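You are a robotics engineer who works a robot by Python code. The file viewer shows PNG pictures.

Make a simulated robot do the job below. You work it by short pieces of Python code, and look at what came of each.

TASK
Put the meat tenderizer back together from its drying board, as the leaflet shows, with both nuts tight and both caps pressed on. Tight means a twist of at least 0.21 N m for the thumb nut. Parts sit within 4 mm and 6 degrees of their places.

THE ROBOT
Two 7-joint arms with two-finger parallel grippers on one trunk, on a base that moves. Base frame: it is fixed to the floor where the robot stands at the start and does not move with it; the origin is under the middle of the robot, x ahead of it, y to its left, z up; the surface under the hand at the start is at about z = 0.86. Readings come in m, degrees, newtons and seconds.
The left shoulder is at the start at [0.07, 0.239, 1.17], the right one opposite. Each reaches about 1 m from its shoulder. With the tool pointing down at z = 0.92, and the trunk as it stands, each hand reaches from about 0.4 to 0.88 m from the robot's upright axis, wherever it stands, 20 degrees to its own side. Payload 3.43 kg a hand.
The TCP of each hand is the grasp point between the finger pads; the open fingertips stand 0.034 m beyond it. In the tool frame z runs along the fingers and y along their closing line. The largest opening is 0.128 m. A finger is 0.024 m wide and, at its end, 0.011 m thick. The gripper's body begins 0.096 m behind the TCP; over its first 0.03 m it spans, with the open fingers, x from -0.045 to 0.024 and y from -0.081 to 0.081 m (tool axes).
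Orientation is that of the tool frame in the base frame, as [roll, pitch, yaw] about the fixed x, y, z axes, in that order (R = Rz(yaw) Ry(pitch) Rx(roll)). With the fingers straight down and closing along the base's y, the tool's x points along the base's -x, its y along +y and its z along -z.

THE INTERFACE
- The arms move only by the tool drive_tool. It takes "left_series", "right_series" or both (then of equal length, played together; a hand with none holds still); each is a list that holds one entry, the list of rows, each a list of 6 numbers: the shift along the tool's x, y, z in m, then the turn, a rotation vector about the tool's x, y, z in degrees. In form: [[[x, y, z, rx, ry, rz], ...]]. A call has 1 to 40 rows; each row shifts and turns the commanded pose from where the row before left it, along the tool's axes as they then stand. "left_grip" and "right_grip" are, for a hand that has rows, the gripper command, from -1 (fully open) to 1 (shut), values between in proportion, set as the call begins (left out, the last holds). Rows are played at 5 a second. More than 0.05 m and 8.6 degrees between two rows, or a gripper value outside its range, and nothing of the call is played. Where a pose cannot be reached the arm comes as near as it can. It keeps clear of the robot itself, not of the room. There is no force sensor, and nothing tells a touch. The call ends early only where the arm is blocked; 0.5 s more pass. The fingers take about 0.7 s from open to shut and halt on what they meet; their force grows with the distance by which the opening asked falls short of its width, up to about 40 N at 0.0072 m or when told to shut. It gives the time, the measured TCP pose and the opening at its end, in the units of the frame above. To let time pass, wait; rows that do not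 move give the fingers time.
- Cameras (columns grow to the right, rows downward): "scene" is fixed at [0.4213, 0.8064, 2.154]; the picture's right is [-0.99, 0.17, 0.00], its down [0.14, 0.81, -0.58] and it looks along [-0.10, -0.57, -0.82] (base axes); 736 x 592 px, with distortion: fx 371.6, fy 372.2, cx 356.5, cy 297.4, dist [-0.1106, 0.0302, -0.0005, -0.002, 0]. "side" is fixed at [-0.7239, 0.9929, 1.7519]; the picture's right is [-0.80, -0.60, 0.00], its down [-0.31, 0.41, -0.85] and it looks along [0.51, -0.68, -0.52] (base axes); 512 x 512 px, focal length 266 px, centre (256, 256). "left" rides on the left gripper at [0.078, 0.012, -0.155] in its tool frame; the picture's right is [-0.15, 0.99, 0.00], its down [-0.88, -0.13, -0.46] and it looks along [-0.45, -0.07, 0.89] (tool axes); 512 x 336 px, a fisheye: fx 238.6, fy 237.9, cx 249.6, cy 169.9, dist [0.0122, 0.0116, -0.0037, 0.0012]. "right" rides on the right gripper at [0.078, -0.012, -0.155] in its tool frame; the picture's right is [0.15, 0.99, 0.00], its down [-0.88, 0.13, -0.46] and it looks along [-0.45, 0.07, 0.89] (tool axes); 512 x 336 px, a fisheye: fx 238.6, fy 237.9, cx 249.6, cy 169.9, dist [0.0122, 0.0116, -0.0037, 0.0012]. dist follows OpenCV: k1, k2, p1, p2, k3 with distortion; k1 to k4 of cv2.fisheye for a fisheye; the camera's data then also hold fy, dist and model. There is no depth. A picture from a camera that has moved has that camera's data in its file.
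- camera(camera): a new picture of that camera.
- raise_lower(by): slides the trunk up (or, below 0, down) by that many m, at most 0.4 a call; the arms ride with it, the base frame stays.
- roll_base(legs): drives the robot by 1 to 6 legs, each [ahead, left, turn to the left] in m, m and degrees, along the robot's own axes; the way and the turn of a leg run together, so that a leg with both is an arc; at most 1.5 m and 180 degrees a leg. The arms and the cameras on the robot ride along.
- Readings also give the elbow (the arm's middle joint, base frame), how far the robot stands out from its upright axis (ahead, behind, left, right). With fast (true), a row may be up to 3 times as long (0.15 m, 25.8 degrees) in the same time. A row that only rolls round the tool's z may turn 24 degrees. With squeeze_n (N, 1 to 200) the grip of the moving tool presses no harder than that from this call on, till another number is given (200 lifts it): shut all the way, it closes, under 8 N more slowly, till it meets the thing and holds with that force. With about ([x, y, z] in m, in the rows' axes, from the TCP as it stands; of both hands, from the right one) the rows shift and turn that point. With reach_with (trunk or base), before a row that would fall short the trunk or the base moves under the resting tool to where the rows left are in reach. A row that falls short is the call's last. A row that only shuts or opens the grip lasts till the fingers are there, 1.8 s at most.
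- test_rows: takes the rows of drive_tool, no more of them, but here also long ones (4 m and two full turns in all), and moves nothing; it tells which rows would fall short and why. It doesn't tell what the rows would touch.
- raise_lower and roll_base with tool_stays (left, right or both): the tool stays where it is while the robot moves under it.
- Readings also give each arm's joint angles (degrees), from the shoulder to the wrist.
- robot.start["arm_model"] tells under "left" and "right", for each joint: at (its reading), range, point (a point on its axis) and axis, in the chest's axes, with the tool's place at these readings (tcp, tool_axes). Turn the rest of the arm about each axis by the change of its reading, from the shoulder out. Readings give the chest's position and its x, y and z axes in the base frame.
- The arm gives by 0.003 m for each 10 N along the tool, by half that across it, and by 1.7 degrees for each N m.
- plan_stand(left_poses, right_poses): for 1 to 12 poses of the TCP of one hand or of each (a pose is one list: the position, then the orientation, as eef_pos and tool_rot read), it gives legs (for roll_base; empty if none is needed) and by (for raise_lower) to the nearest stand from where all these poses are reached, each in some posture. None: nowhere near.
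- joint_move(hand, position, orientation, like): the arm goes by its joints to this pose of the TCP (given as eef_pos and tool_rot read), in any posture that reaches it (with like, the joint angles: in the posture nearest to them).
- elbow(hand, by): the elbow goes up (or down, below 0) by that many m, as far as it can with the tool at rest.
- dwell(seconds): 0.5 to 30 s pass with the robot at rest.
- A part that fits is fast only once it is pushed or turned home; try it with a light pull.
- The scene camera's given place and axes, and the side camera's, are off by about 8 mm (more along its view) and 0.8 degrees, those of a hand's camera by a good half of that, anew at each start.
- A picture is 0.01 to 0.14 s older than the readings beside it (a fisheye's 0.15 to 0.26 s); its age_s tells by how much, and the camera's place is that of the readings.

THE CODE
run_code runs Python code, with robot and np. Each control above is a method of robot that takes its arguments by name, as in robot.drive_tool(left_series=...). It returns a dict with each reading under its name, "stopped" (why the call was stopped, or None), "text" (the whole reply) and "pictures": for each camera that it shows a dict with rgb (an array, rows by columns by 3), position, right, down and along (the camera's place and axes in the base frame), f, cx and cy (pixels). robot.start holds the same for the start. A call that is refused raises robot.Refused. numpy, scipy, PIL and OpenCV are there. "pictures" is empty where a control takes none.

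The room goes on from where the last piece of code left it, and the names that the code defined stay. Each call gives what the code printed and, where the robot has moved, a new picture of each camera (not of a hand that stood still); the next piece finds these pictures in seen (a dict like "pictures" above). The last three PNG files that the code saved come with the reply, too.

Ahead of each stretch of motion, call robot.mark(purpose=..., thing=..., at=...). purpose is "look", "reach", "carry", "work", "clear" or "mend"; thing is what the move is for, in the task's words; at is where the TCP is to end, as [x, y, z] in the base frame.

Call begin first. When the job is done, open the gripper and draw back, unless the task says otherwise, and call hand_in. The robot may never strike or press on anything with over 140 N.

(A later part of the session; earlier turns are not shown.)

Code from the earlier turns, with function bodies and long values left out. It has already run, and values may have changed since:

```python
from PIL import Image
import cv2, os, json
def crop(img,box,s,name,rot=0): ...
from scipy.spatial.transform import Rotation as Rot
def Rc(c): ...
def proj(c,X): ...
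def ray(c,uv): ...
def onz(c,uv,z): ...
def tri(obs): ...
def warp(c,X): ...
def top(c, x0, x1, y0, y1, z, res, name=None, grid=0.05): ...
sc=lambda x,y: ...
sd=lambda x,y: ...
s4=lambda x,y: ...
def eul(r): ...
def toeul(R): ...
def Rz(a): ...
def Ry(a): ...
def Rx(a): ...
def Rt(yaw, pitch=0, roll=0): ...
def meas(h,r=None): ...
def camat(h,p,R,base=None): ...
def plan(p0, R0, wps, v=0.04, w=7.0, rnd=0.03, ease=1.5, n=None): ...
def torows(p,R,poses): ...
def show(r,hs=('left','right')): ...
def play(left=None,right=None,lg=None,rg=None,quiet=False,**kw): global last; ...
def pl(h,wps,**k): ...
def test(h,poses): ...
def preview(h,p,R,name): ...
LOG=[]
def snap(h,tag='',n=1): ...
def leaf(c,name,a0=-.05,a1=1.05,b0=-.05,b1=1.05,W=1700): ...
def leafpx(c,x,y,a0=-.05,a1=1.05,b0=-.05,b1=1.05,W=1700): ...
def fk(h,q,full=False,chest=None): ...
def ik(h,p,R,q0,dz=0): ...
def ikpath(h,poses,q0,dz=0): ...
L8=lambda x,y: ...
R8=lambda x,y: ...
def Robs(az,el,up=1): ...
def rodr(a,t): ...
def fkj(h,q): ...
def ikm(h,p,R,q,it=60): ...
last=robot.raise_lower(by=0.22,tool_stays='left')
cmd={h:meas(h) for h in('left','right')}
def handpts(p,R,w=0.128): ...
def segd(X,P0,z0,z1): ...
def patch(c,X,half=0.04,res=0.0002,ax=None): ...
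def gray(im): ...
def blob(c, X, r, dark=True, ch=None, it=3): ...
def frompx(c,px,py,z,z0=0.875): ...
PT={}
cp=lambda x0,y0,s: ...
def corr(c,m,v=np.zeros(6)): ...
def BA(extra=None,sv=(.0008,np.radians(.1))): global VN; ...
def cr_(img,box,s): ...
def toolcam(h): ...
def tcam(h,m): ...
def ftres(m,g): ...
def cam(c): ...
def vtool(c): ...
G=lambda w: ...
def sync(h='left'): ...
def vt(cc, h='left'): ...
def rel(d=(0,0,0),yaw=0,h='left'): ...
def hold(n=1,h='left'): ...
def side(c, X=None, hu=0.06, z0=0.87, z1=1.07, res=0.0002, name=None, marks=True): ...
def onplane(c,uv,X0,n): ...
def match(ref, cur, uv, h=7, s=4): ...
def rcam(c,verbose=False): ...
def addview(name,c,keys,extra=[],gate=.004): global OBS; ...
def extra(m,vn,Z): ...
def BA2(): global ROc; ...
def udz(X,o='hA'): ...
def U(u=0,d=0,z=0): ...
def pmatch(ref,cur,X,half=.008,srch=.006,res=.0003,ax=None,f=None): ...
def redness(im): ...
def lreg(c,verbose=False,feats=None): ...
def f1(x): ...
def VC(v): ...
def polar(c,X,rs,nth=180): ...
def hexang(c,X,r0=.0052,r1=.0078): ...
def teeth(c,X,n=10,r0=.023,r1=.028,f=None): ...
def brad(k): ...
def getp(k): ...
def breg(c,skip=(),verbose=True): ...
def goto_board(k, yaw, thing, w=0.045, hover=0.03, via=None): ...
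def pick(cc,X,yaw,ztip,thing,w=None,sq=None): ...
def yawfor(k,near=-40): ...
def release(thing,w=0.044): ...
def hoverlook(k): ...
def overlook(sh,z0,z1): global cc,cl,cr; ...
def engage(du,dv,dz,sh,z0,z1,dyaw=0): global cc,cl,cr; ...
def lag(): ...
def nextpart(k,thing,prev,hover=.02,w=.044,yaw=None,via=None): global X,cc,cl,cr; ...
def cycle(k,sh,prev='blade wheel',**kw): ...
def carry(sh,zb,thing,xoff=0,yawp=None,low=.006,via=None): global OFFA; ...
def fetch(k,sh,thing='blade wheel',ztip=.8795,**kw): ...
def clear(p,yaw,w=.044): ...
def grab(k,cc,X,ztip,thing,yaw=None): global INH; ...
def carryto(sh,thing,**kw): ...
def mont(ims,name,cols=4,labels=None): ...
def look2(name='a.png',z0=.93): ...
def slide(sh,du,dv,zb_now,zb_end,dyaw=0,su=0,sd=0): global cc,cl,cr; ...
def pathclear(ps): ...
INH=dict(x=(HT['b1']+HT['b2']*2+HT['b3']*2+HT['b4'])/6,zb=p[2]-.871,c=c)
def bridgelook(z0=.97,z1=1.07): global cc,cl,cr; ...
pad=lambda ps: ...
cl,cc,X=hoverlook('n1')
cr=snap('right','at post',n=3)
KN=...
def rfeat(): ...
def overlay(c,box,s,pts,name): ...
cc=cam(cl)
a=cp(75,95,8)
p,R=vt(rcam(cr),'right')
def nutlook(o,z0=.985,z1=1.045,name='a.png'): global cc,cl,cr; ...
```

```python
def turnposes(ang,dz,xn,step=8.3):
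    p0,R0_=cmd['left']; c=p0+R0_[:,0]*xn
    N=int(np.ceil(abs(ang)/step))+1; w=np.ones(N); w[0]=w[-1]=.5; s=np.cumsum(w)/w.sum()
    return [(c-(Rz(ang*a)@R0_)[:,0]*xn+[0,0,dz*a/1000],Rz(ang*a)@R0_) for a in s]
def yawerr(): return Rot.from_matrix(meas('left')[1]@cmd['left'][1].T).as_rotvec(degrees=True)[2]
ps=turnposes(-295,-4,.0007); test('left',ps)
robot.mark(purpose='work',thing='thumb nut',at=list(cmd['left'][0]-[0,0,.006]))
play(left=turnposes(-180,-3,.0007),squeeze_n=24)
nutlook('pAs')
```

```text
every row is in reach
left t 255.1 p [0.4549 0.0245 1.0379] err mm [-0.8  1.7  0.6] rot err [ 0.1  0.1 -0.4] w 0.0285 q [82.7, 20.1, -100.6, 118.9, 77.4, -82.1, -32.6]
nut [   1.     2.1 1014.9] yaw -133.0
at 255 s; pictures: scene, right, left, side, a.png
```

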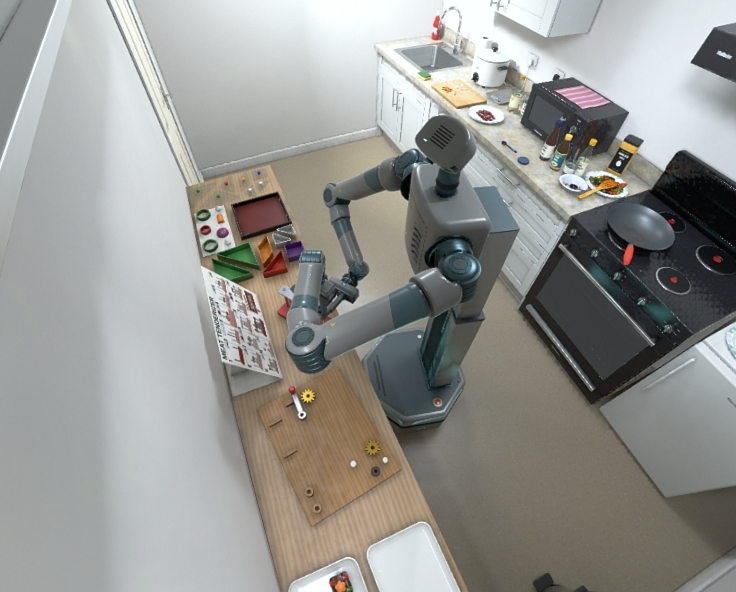

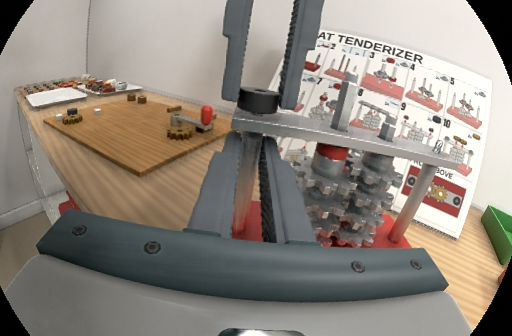

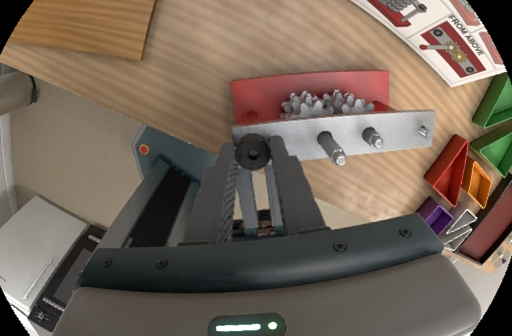

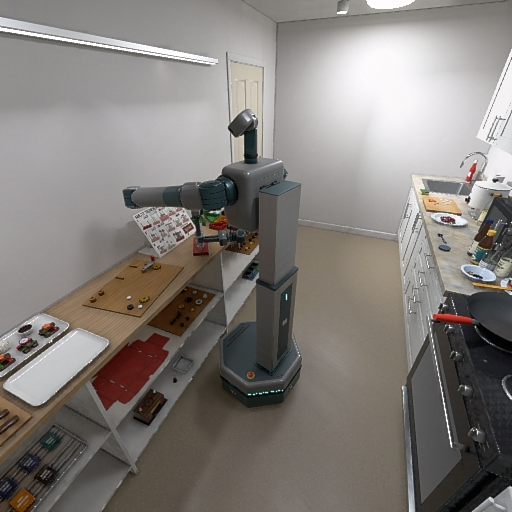

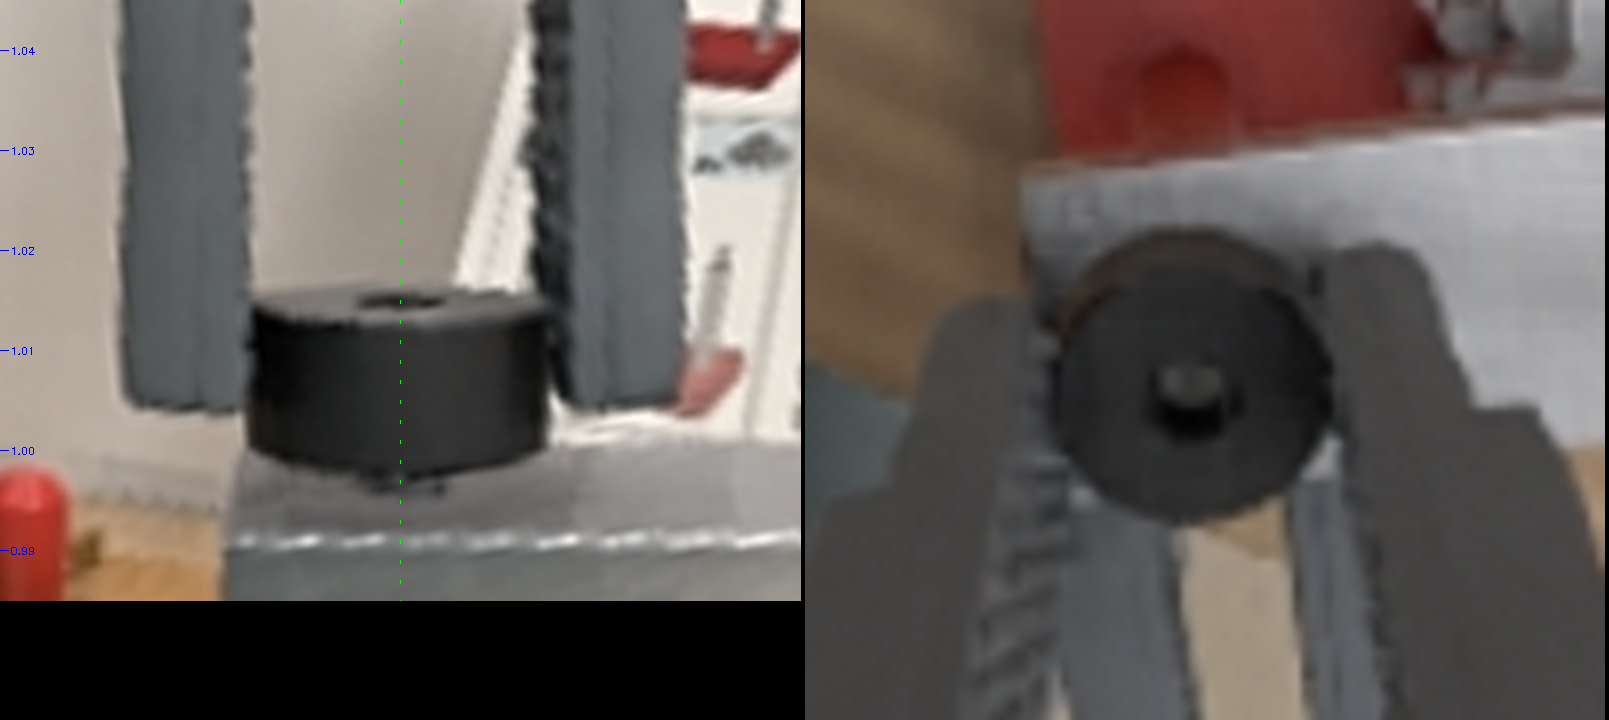

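```python
nutlook('pAs')
print(INH['x'],INH['zb'],yawerr(), cmd['left'][0], toeul(cmd['left'][1]))
sc=robot.camera(camera='scene')['pictures']['scene']; Image.fromarray(cv2.resize(sc['rgb'],None,fx=1.6,fy=1.6,interpolation=cv2.INTER_CUBIC)).save('b.png')
Image.fromarray(np.hstack([cl['rgb'],cr['rgb']])).resize((1843,605)).save('c.png')
```

```text
nut [   1.     2.1 1014.9] yaw -133.0
[0.0013 0.0003 0.024 ] 0.03825910224099882 -0.42698896377277934 [0.4557 0.0228 1.0373] [180.      0.     47.427]
at 255 s; pictures: a.png, b.png, c.png
```

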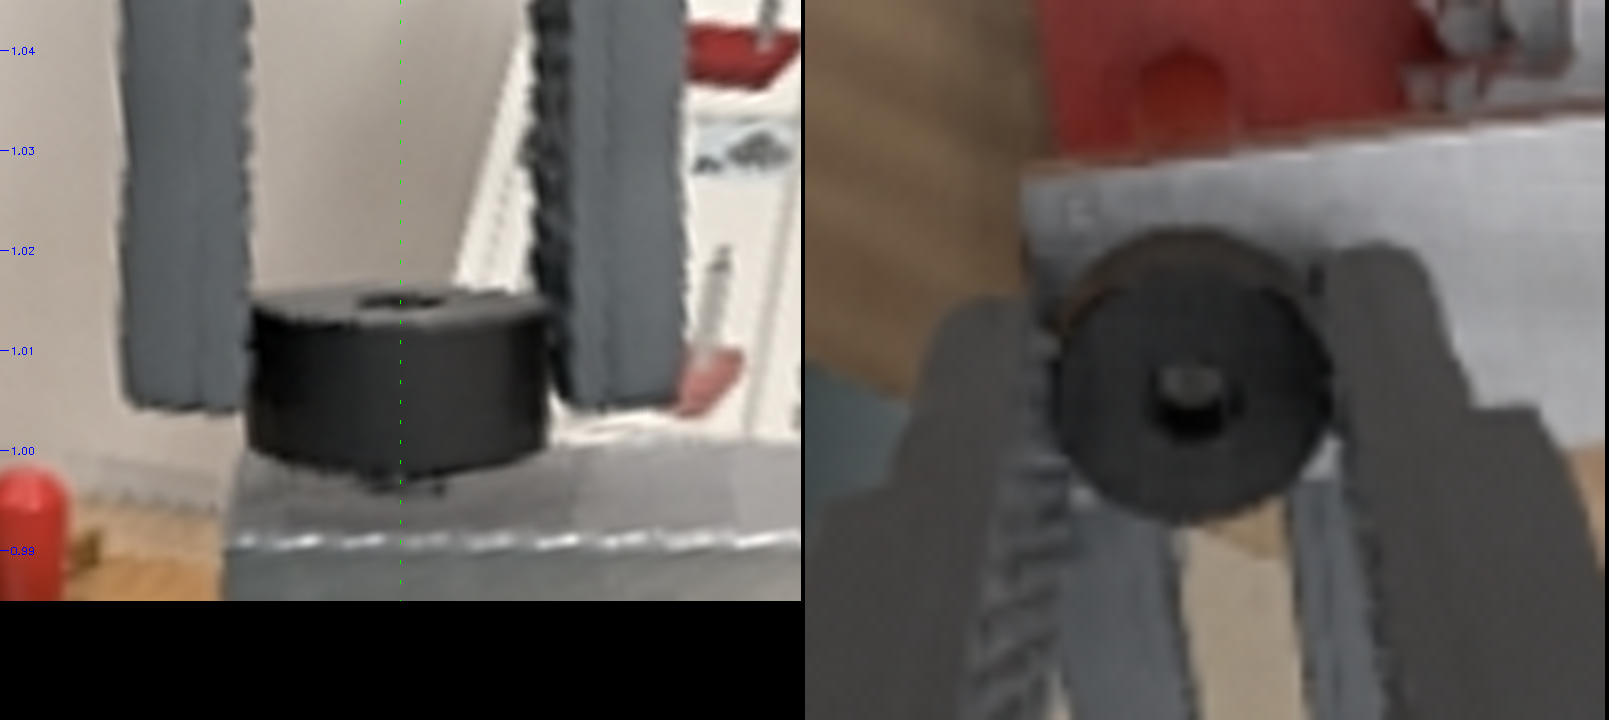

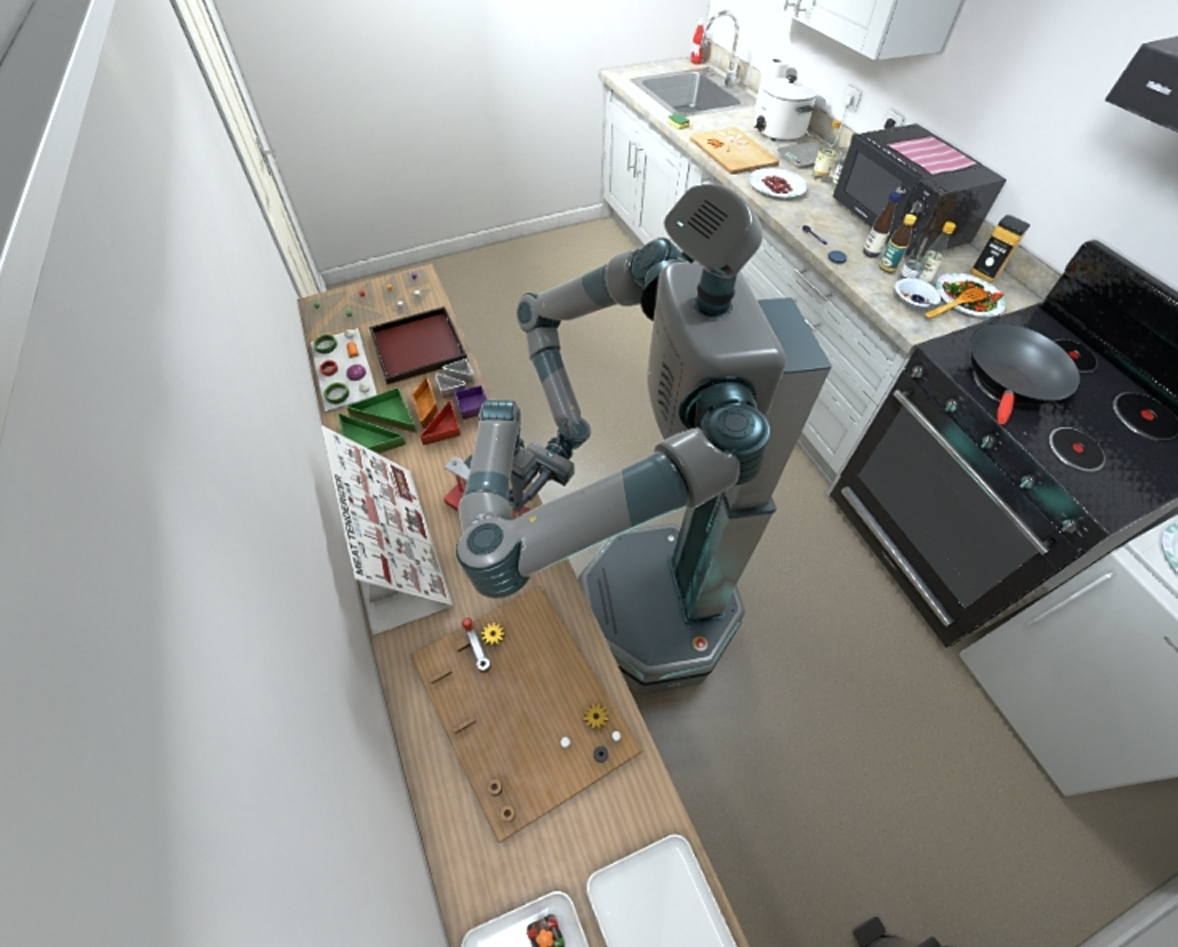

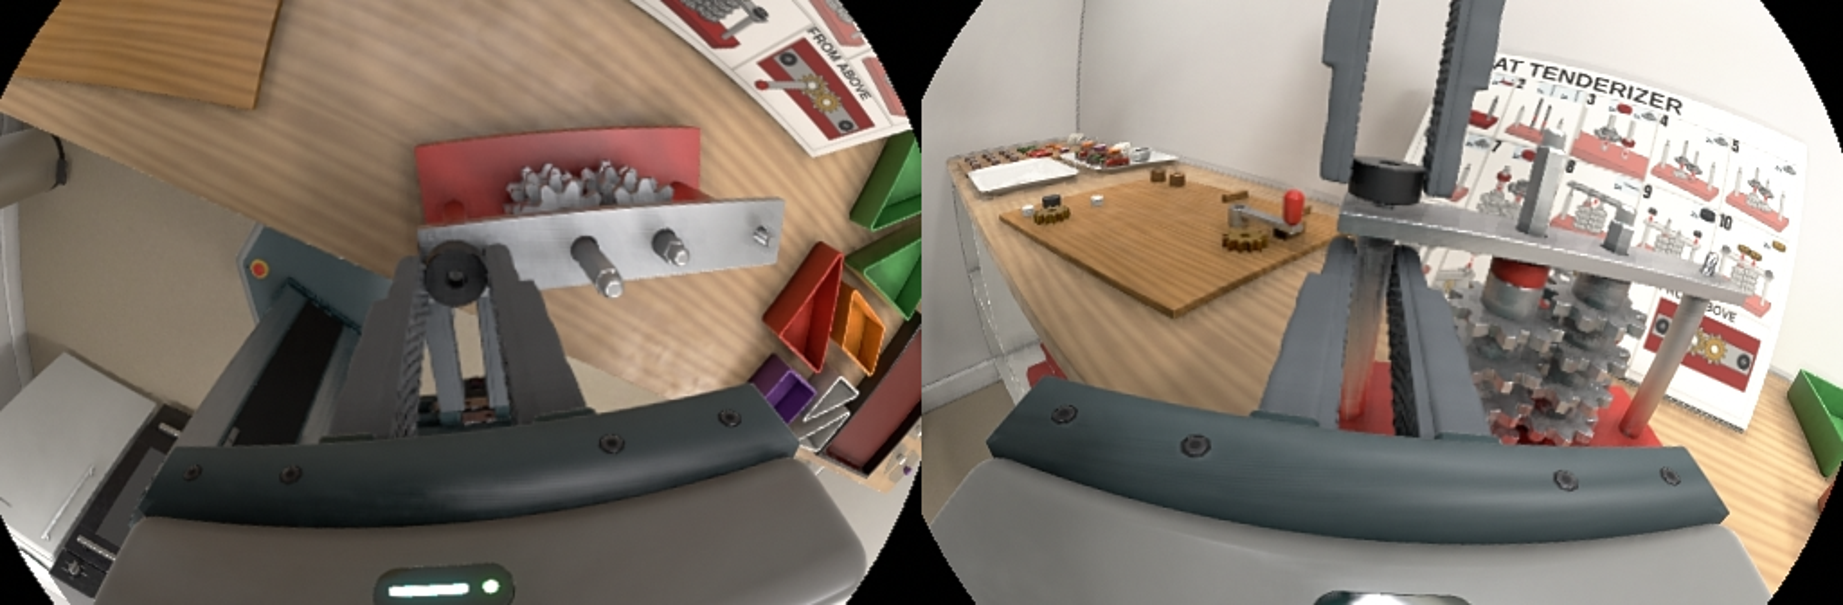

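```python
robot.mark(purpose='work',thing='thumb nut',at=[*PT['pAs'][:2],1.036])
ps=turnposes(-125,-1.6,.0007)
test('left',ps)
r=play(left=ps); print('yawerr',round(yawerr(),2),'lag',round(lag(),1)); nutlook('pAs')
```

```text
every row is in reach
left t 259.0 p [0.4551 0.0256 1.0382] err mm [-0.9  1.6  2.5] rot err [-0.1 -0.  -0.5] w 0.0285 q [89.7, 18.5, -109.4, 118.9, 79.8, -73.0, -156.2]
yawerr -0.53 lag 2.5
nut [   0.8    0.6 1014.4] yaw 101.9
right reg 17 [ 0.1  0.3 -1. ] [-0.03  0.29  0.02] max res 0.93
at 259 s; pictures: scene, right, left, side, a.png
```

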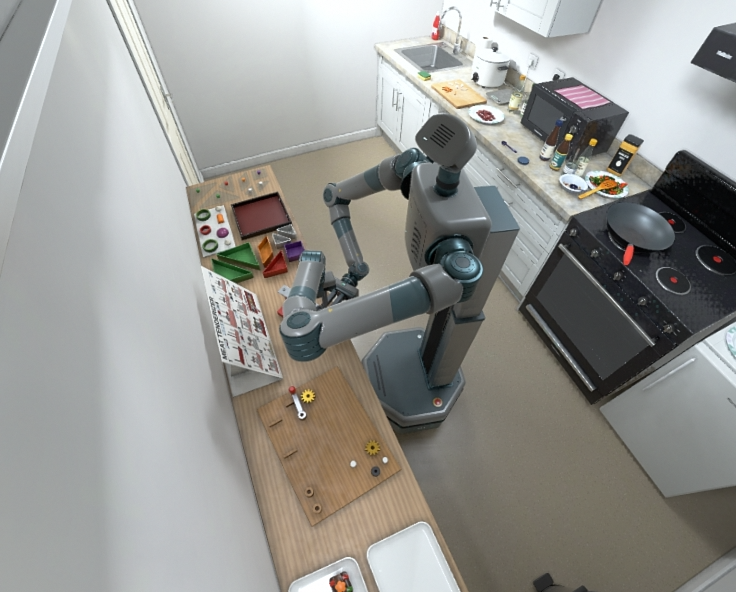

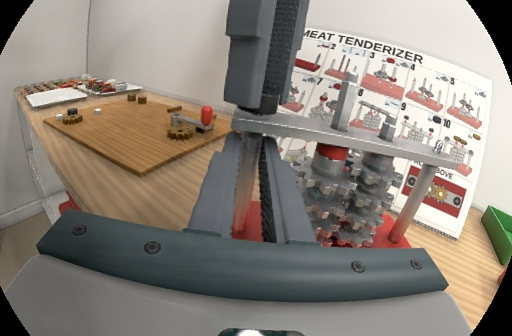

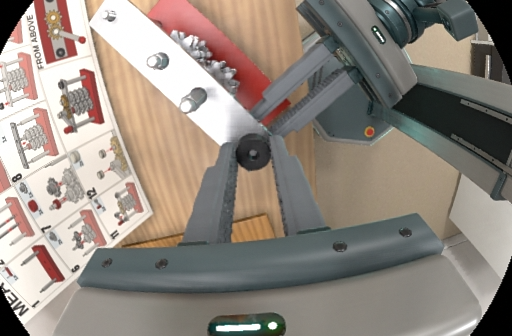

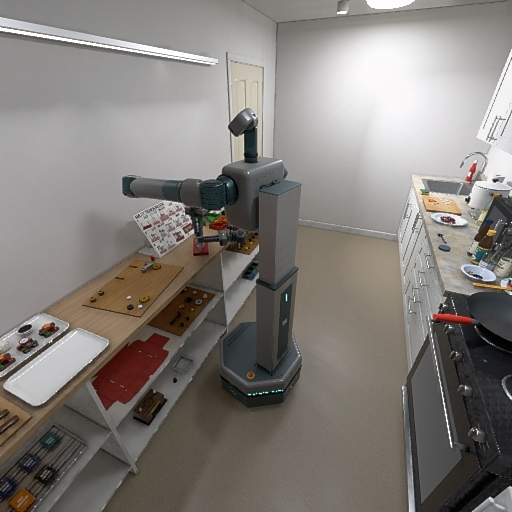

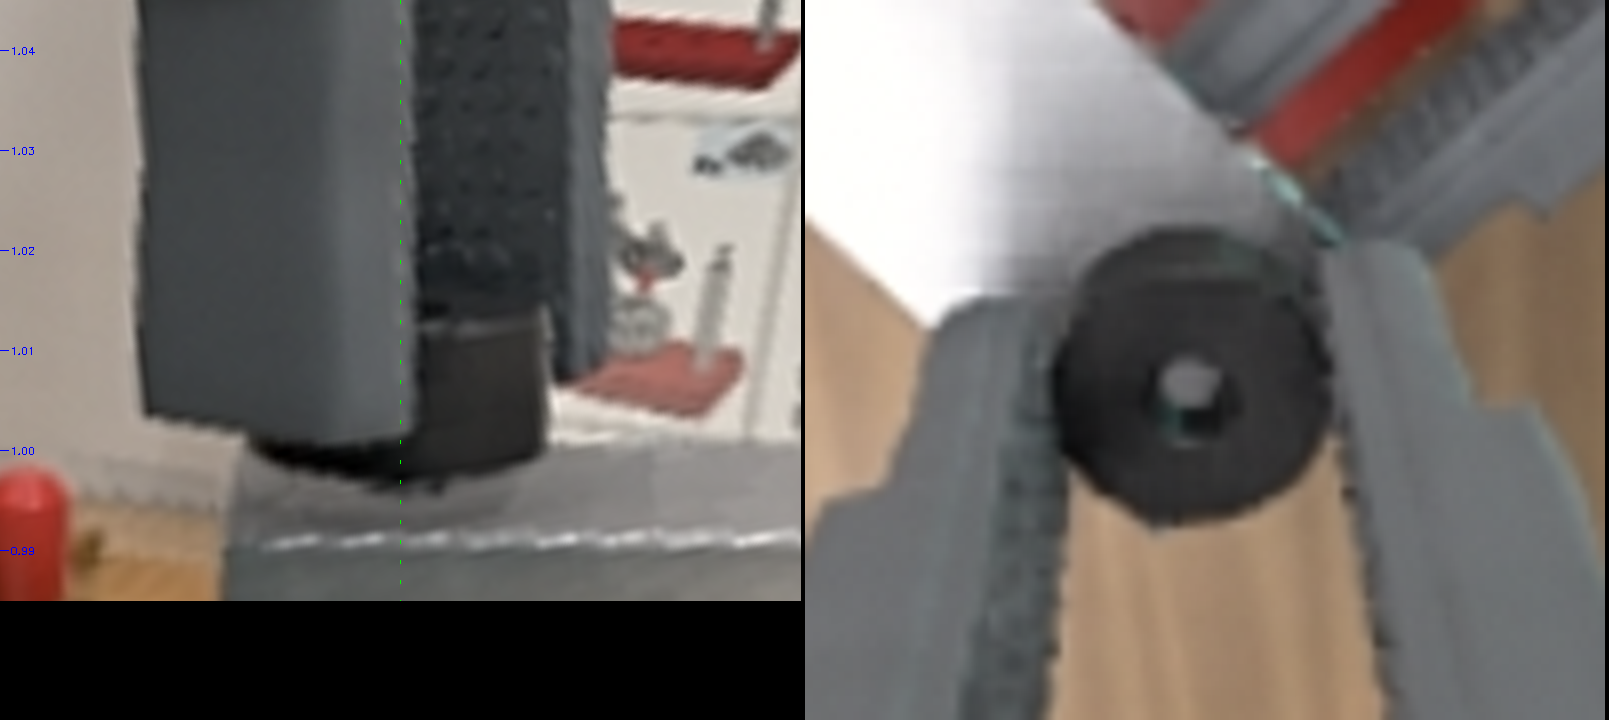

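```python
rs=[c for c in LOG if c['h']=='right'][-7:]
for c in rs: print(c['i'],c['r']['t'],np.round(c['r']['left_eef_pos'],4),c['r']['left_tool_rot'])
sel=[]; ts=set()
for c in rs:
    if round(c['r']['t']) not in ts: ts.add(round(c['r']['t'])); sel.append(c)
ims=[side(c,PT['pAs'],hu=.022,z0=.985,z1=1.03,res=.0001) for c in sel[-4:]]
ims=[np.clip((im/255.)**.6*255,0,255).astype(np.uint8) for im in ims]
Image.fromarray(np.hstack(ims)).save('a.png')
```

```text
128 239.9 [0.58   0.5589 0.9409] [180.0, 0.2, 159.6]
132 246.6 [0.4543 0.0259 1.0527] [-179.9, -0.1, -133.3]
134 248.9 [0.4556 0.0255 1.0463] [-180.0, 0.0, -133.1]
136 250.0 [0.4537 0.0243 1.04  ] [-180.0, -0.1, -133.1]
138 255.1 [0.4549 0.0245 1.0379] [-179.9, 0.0, 47.0]
140 255.1 [0.4549 0.0245 1.0379] [-179.9, 0.0, 47.0]
142 259.0 [0.4551 0.0256 1.0382] [180.0, -0.1, -78.1]
at 259 s; pictures: a.png
```

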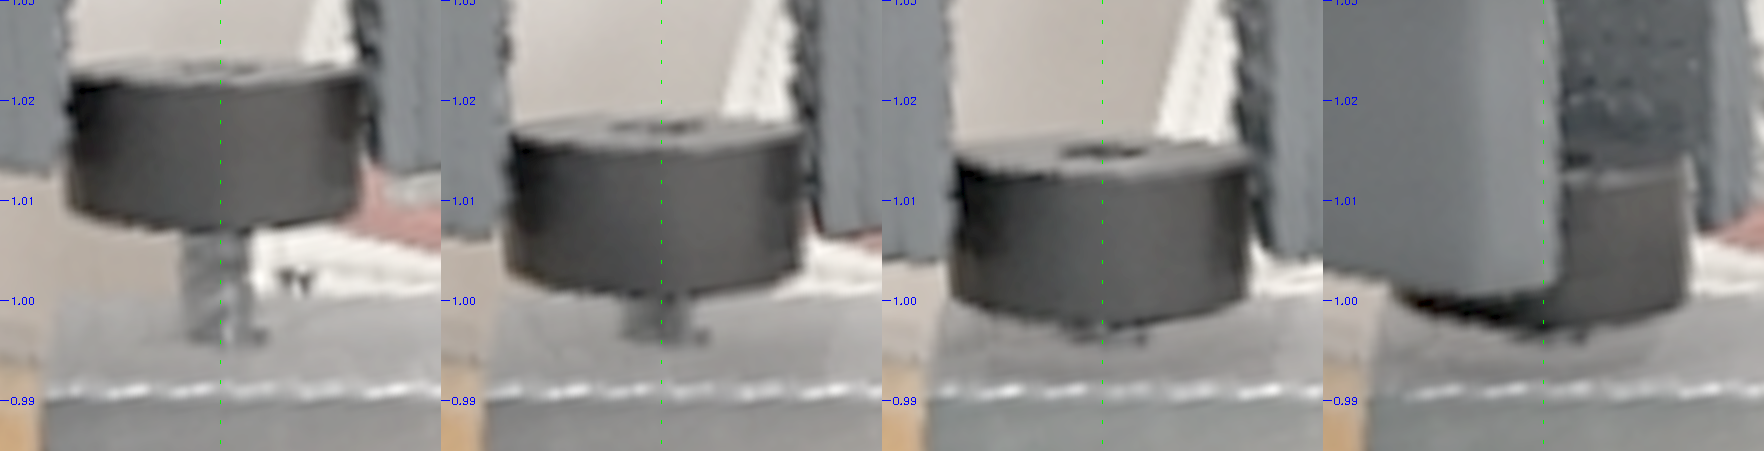

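```python
crs=snap('right','',n=8); cls=snap('left','',n=8)
a=side(crs,PT['pBs'],hu=.012,z0=.99,z1=1.014,res=.00005,marks=False)
ims=[a]
for i in (128,132): ims.append(side(LOG[i],PT['pAs'],hu=.012,z0=.99,z1=1.014,res=.00005,marks=False)) if i==132 else None
uv=proj(cam(cls),PT['pBs']*[1,1,0]+[0,0,1.002]); print(uv)
ims.append(cr_(cls['rgb'],(int(uv[0])-20,max(int(uv[1])-15,0),int(uv[0])+20,max(int(uv[1])-15,0)+40),12))
mont(ims,'a.png')
ls=[c for c in LOG if c['h']=='left'][-40:]
for c in ls: 
    uv=proj(cam(c),PT['pBs']*[1,1,0]+[0,0,1.002]); print(c['i'],c['tag'],np.round(uv),round(np.linalg.norm(cam(c)['position']-(PT['pBs']*[1,1,0]+[0,0,1.002])),3))
```

```text
[108.7836  15.848 ]
77 hover w4 [264. 404.] 0.817
79 at blade wheel [264. 414.] 0.813
80 holding w4 [264. 414.] 0.813
81 over B [260. 196.] 0.267
83  [263. 247.] 0.202
85 hover w1 [ 63. 357.] 0.819
87 at blade wheel [ 61. 369.] 0.815
88 holding w1 [ 61. 369.] 0.816
89 over A [259. 210.] 0.311
91  [267. 270.] 0.245
93 hover r1 [133. 381.] 0.653
95 at red spacer [127. 391.] 0.65
96 holding r1 [126. 392.] 0.65
97 over A [279. 212.] 0.305
99  [290. 253.] 0.255
101  [290. 253.] 0.253
103 hover w8 [189. 382.] 0.538
105 at blade wheel [186. 397.] 0.533
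106 holding w8 [186. 398.] 0.534
107 over B [259. 195.] 0.265
109  [261. 233.] 0.221
111  [260. 233.] 0.219
113  [263. 229.] 0.218
115 hover bridge [281. 397.] 0.633
117 at bridge [281. 409.] 0.63
118 holding bridge [282. 409.] 0.63
119 bridge [263. 201.] 0.294
121 bridge [261. 217.] 0.271
123 bridge [263. 221.] 0.263
125 bridge [263. 234.] 0.246
127 hover n1 [ -4. 309.] 0.704
129 at thumb nut [-10. 319.] 0.698
130 holding n1 [-10. 318.] 0.698
131 nut [ 97. 169.] 0.292
133 nut [ 94. 172.] 0.286
135 nut [ 91. 174.] 0.282
137 nut [424. 130.] 0.268
139 nut [424. 130.] 0.268
141 nut [109.  16.] 0.233
144  [109.  16.] 0.233
at 259 s; pictures: a.png
```

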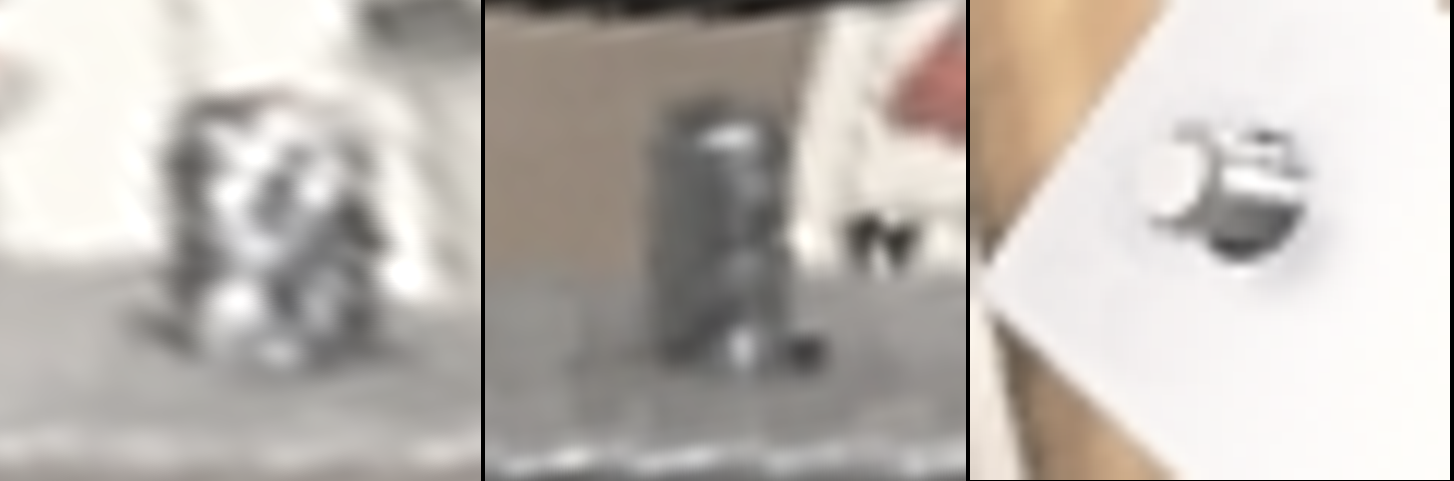

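```python
def torows(p,R,poses):
    rows=[]
    for q,Q in poses:
        rows.append([float(round(x,9))+0. for x in np.r_[R.T@(q-p),Rot.from_matrix(R.T@Q).as_rotvec(degrees=True)]]); p,R=q,Q
    return rows
def rolls(ang,start=None,step=22.):
    p0,R0_=start or cmd['left']
    N=int(np.ceil(abs(ang)/step))+1; w=np.ones(N); w[0]=w[-1]=.5; s=np.cumsum(w)/w.sum()
    return [(p0,Rz(ang*a)@R0_) for a in s]
def unwind(ang,d=(0,0,0)):
    s=rel(d); ps=hold(1)+[s]+rolls(ang,s)
    return play(left=ps,lg=G(.041))
print(toeul(cmd['left'][1]))
s=rel((0,0,.001)); test('left',[s]+rolls(315,s))
r=unwind(315,(0,0,.001)); print('yawerr',round(yawerr(),2),'lag',round(lag(),1))
cl=snap('left','nut open',n=2);cr=snap('right','',n=2); cc=cam(cl); p,R=vt(cc)
uv,Y=blob(cc,PT['pAs']*[1,1,0]+[0,0,1.0144],.0145,it=4); print('nut in tool',np.round(R.T@(Y-p)*1e3,1),'tcp',udz(p,'pAs'))
mont([side(cr,PT['pAs'],hu=.04,z0=.985,z1=1.045,res=.0001),cr_(cl['rgb'],(205,105,305,195),8)],'a.png')
```

```text
[180.      0.    -77.573]
every row is in reach
left t 263.4 p [0.4543 0.0231 1.0359] err mm [-1.7 -0.9 -0.8] rot err [ 0.1 -0.2 -0.6] w 0.0405 q [66.8, 20.7, -82.7, 119.1, 69.8, -99.3, 152.3]
yawerr -0.63 lag -0.8
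nut in tool [13.7  4.8 22.1] tcp [  -0.3    1.2 1036.5]
right reg 14 [ 0.1  0.2 -0.9] [-0.03  0.3   0.04] max res 1.0
at 263 s; pictures: scene, right, left, side, a.png
```

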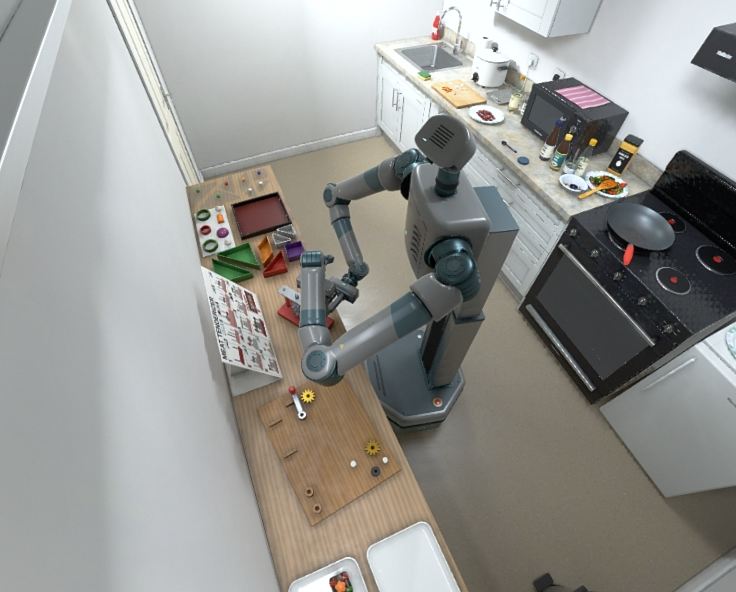

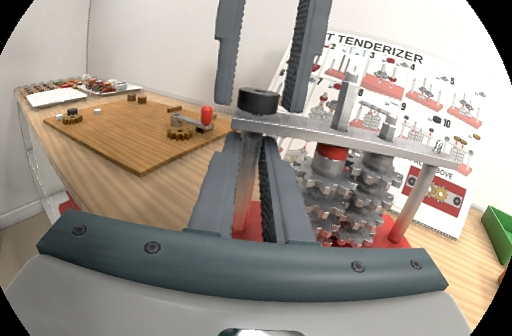

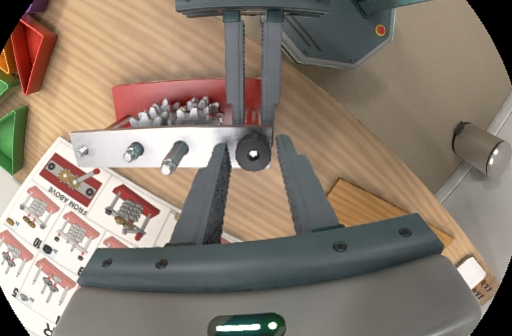

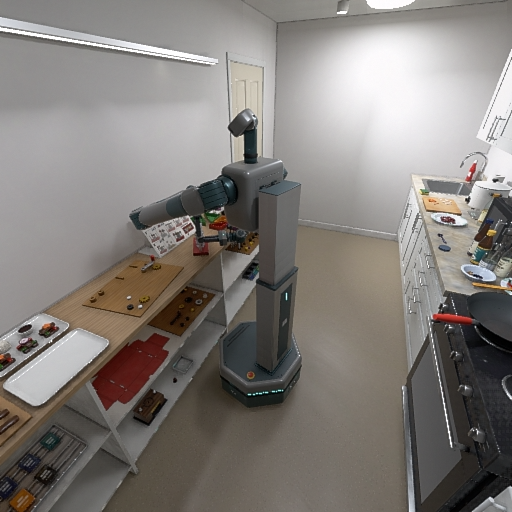

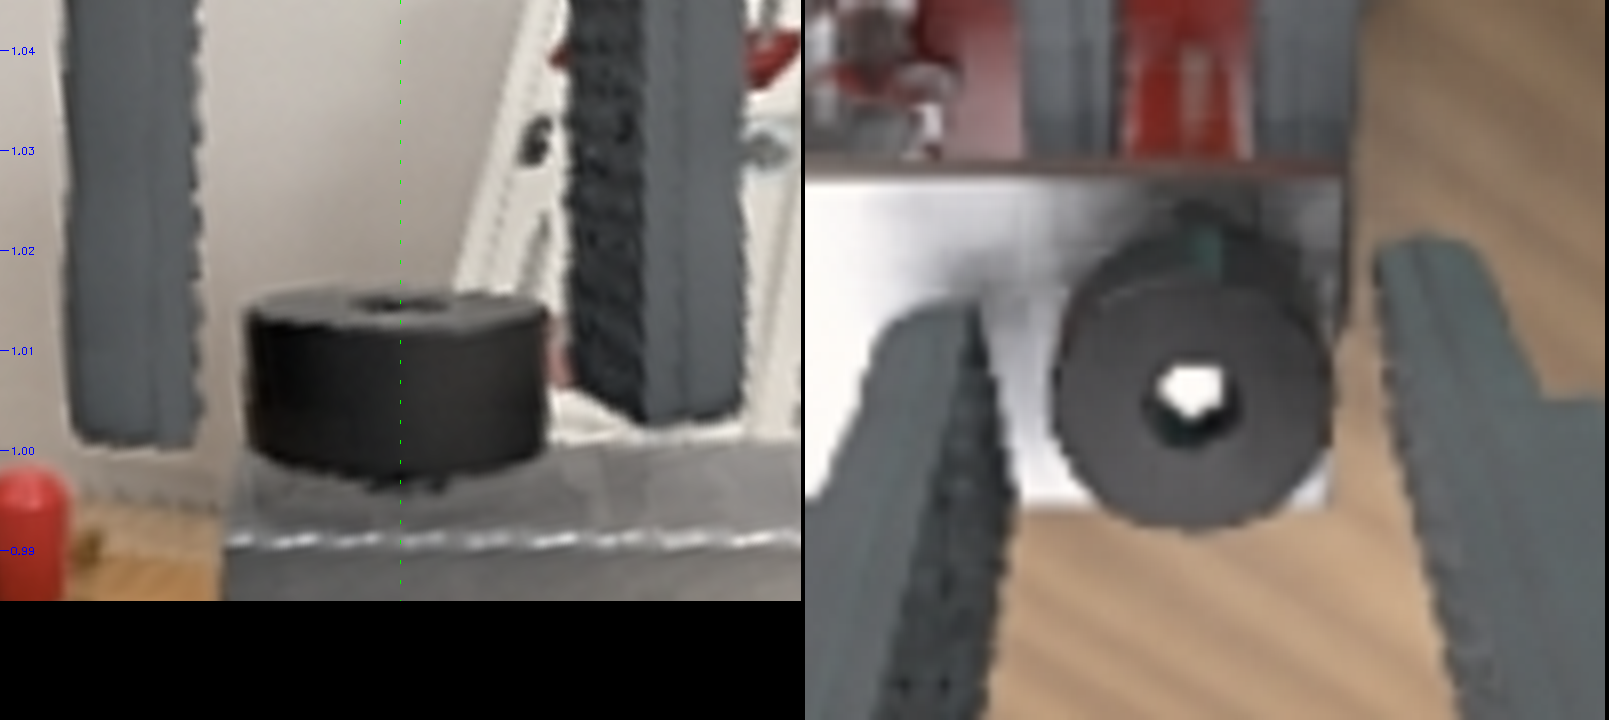

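```python
def nutz(o,name='a.png'):
    global cl,cr,cc
    cl=snap('left','nut',n=2);cr=snap('right','',n=3); cc=cam(cl); p,R=vt(cc)
    print('tcp',udz(p,o),'yawerr',round(yawerr(),2),'lag',round(lag(),1),'w',last['left_gripper_width'])
    im=side(cr,PT[o],hu=.04,z0=.985,z1=1.045,res=.0001); im=np.clip((im/255.)**.7*255,0,255).astype(np.uint8)
    mont([im,cr_(cl['rgb'],(205,105,305,195),8)],name)
def stroke(ang,dz=0.,sq=22):
    play(left=hold(1),lg=1,squeeze_n=sq,quiet=True)
    s=rel((0,0,dz)); return play(left=([s] if dz else [])+rolls(ang,s))
r=stroke(-315,-.0006); nutz('pAs')
```

```text
left t 268.8 p [0.4552 0.024  1.0348] err mm [-0.8 -0.  -1.3] rot err [ 0.1  0.1 -0.6] w 0.0286 q [90.7, 18.2, -110.2, 119.1, 80.4, -72.3, -155.9]
tcp [  -0.     1.5 1034.9] yawerr -0.63 lag -1.3 w 0.0286
right reg 16 [-0.   0.2 -0.8] [-0.01  0.3   0.04] max res 3.45
at 269 s; pictures: scene, right, left, side, a.png
```

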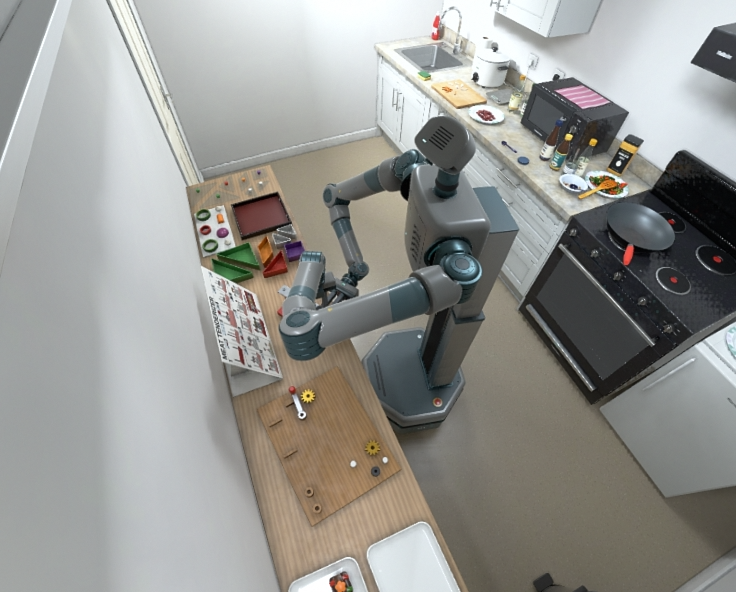

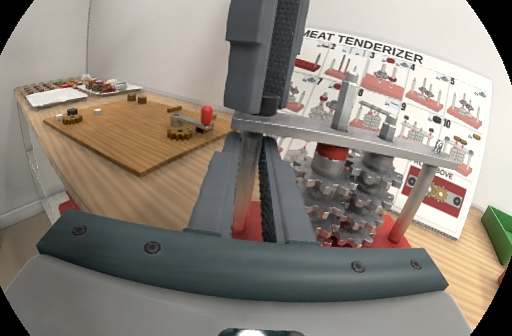

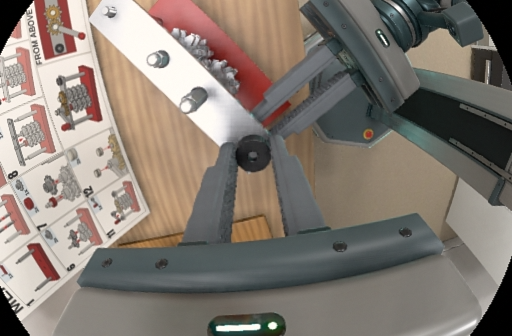

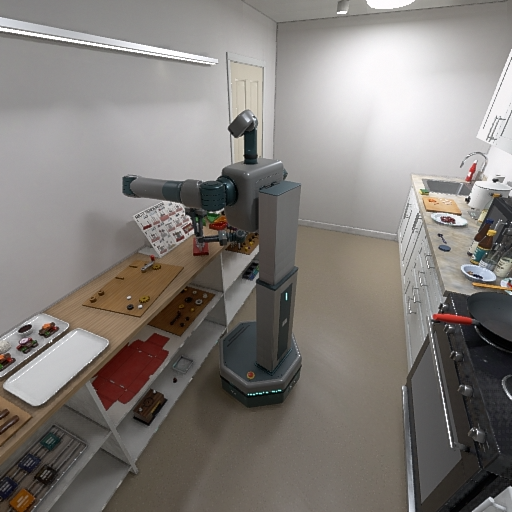

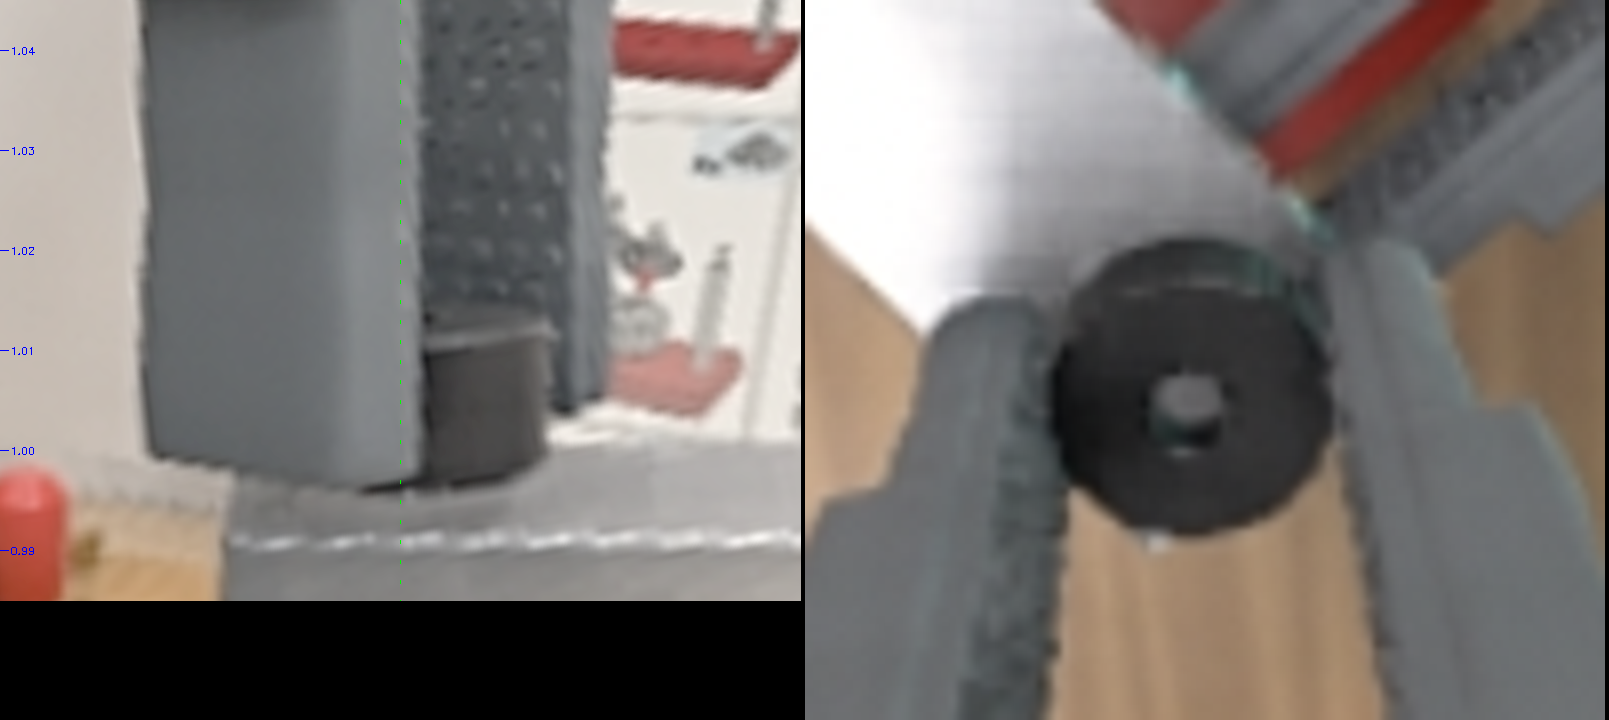

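```python
unwind(315,(0,0,.0006)); c_open=snap('right','open',n=3); l_open=snap('left','open',n=2)
r=stroke(-315,-.0008); nutz('pAs')
Image.fromarray(np.clip((side(c_open,PT['pAs'],hu=.03,z0=.985,z1=1.025,res=.0001)/255.)**.7*255,0,255).astype(np.uint8)).save('b.png')
```

```text
left t 273.8 p [0.4552 0.0256 1.0358] err mm [-0.8  1.6 -0.9] rot err [ 0.2  0.1 -0.8] w 0.0408 q [67.5, 20.9, -83.6, 119.0, 70.5, -98.5, 152.3]
left t 279.0 p [0.4552 0.0245 1.0356] err mm [-0.8  0.5 -0.3] rot err [-0.2  0.2 -0.6] w 0.0283 q [91.1, 18.2, -111.1, 119.3, 80.1, -71.2, -155.5]
tcp [  -1.2    1.6 1034. ] yawerr -0.63 lag -0.3 w 0.0283
right reg 17 [-0.   0.2 -0.7] [-0.    0.3   0.04] max res 3.32
at 279 s; pictures: scene, right, side, a.png, b.png
```

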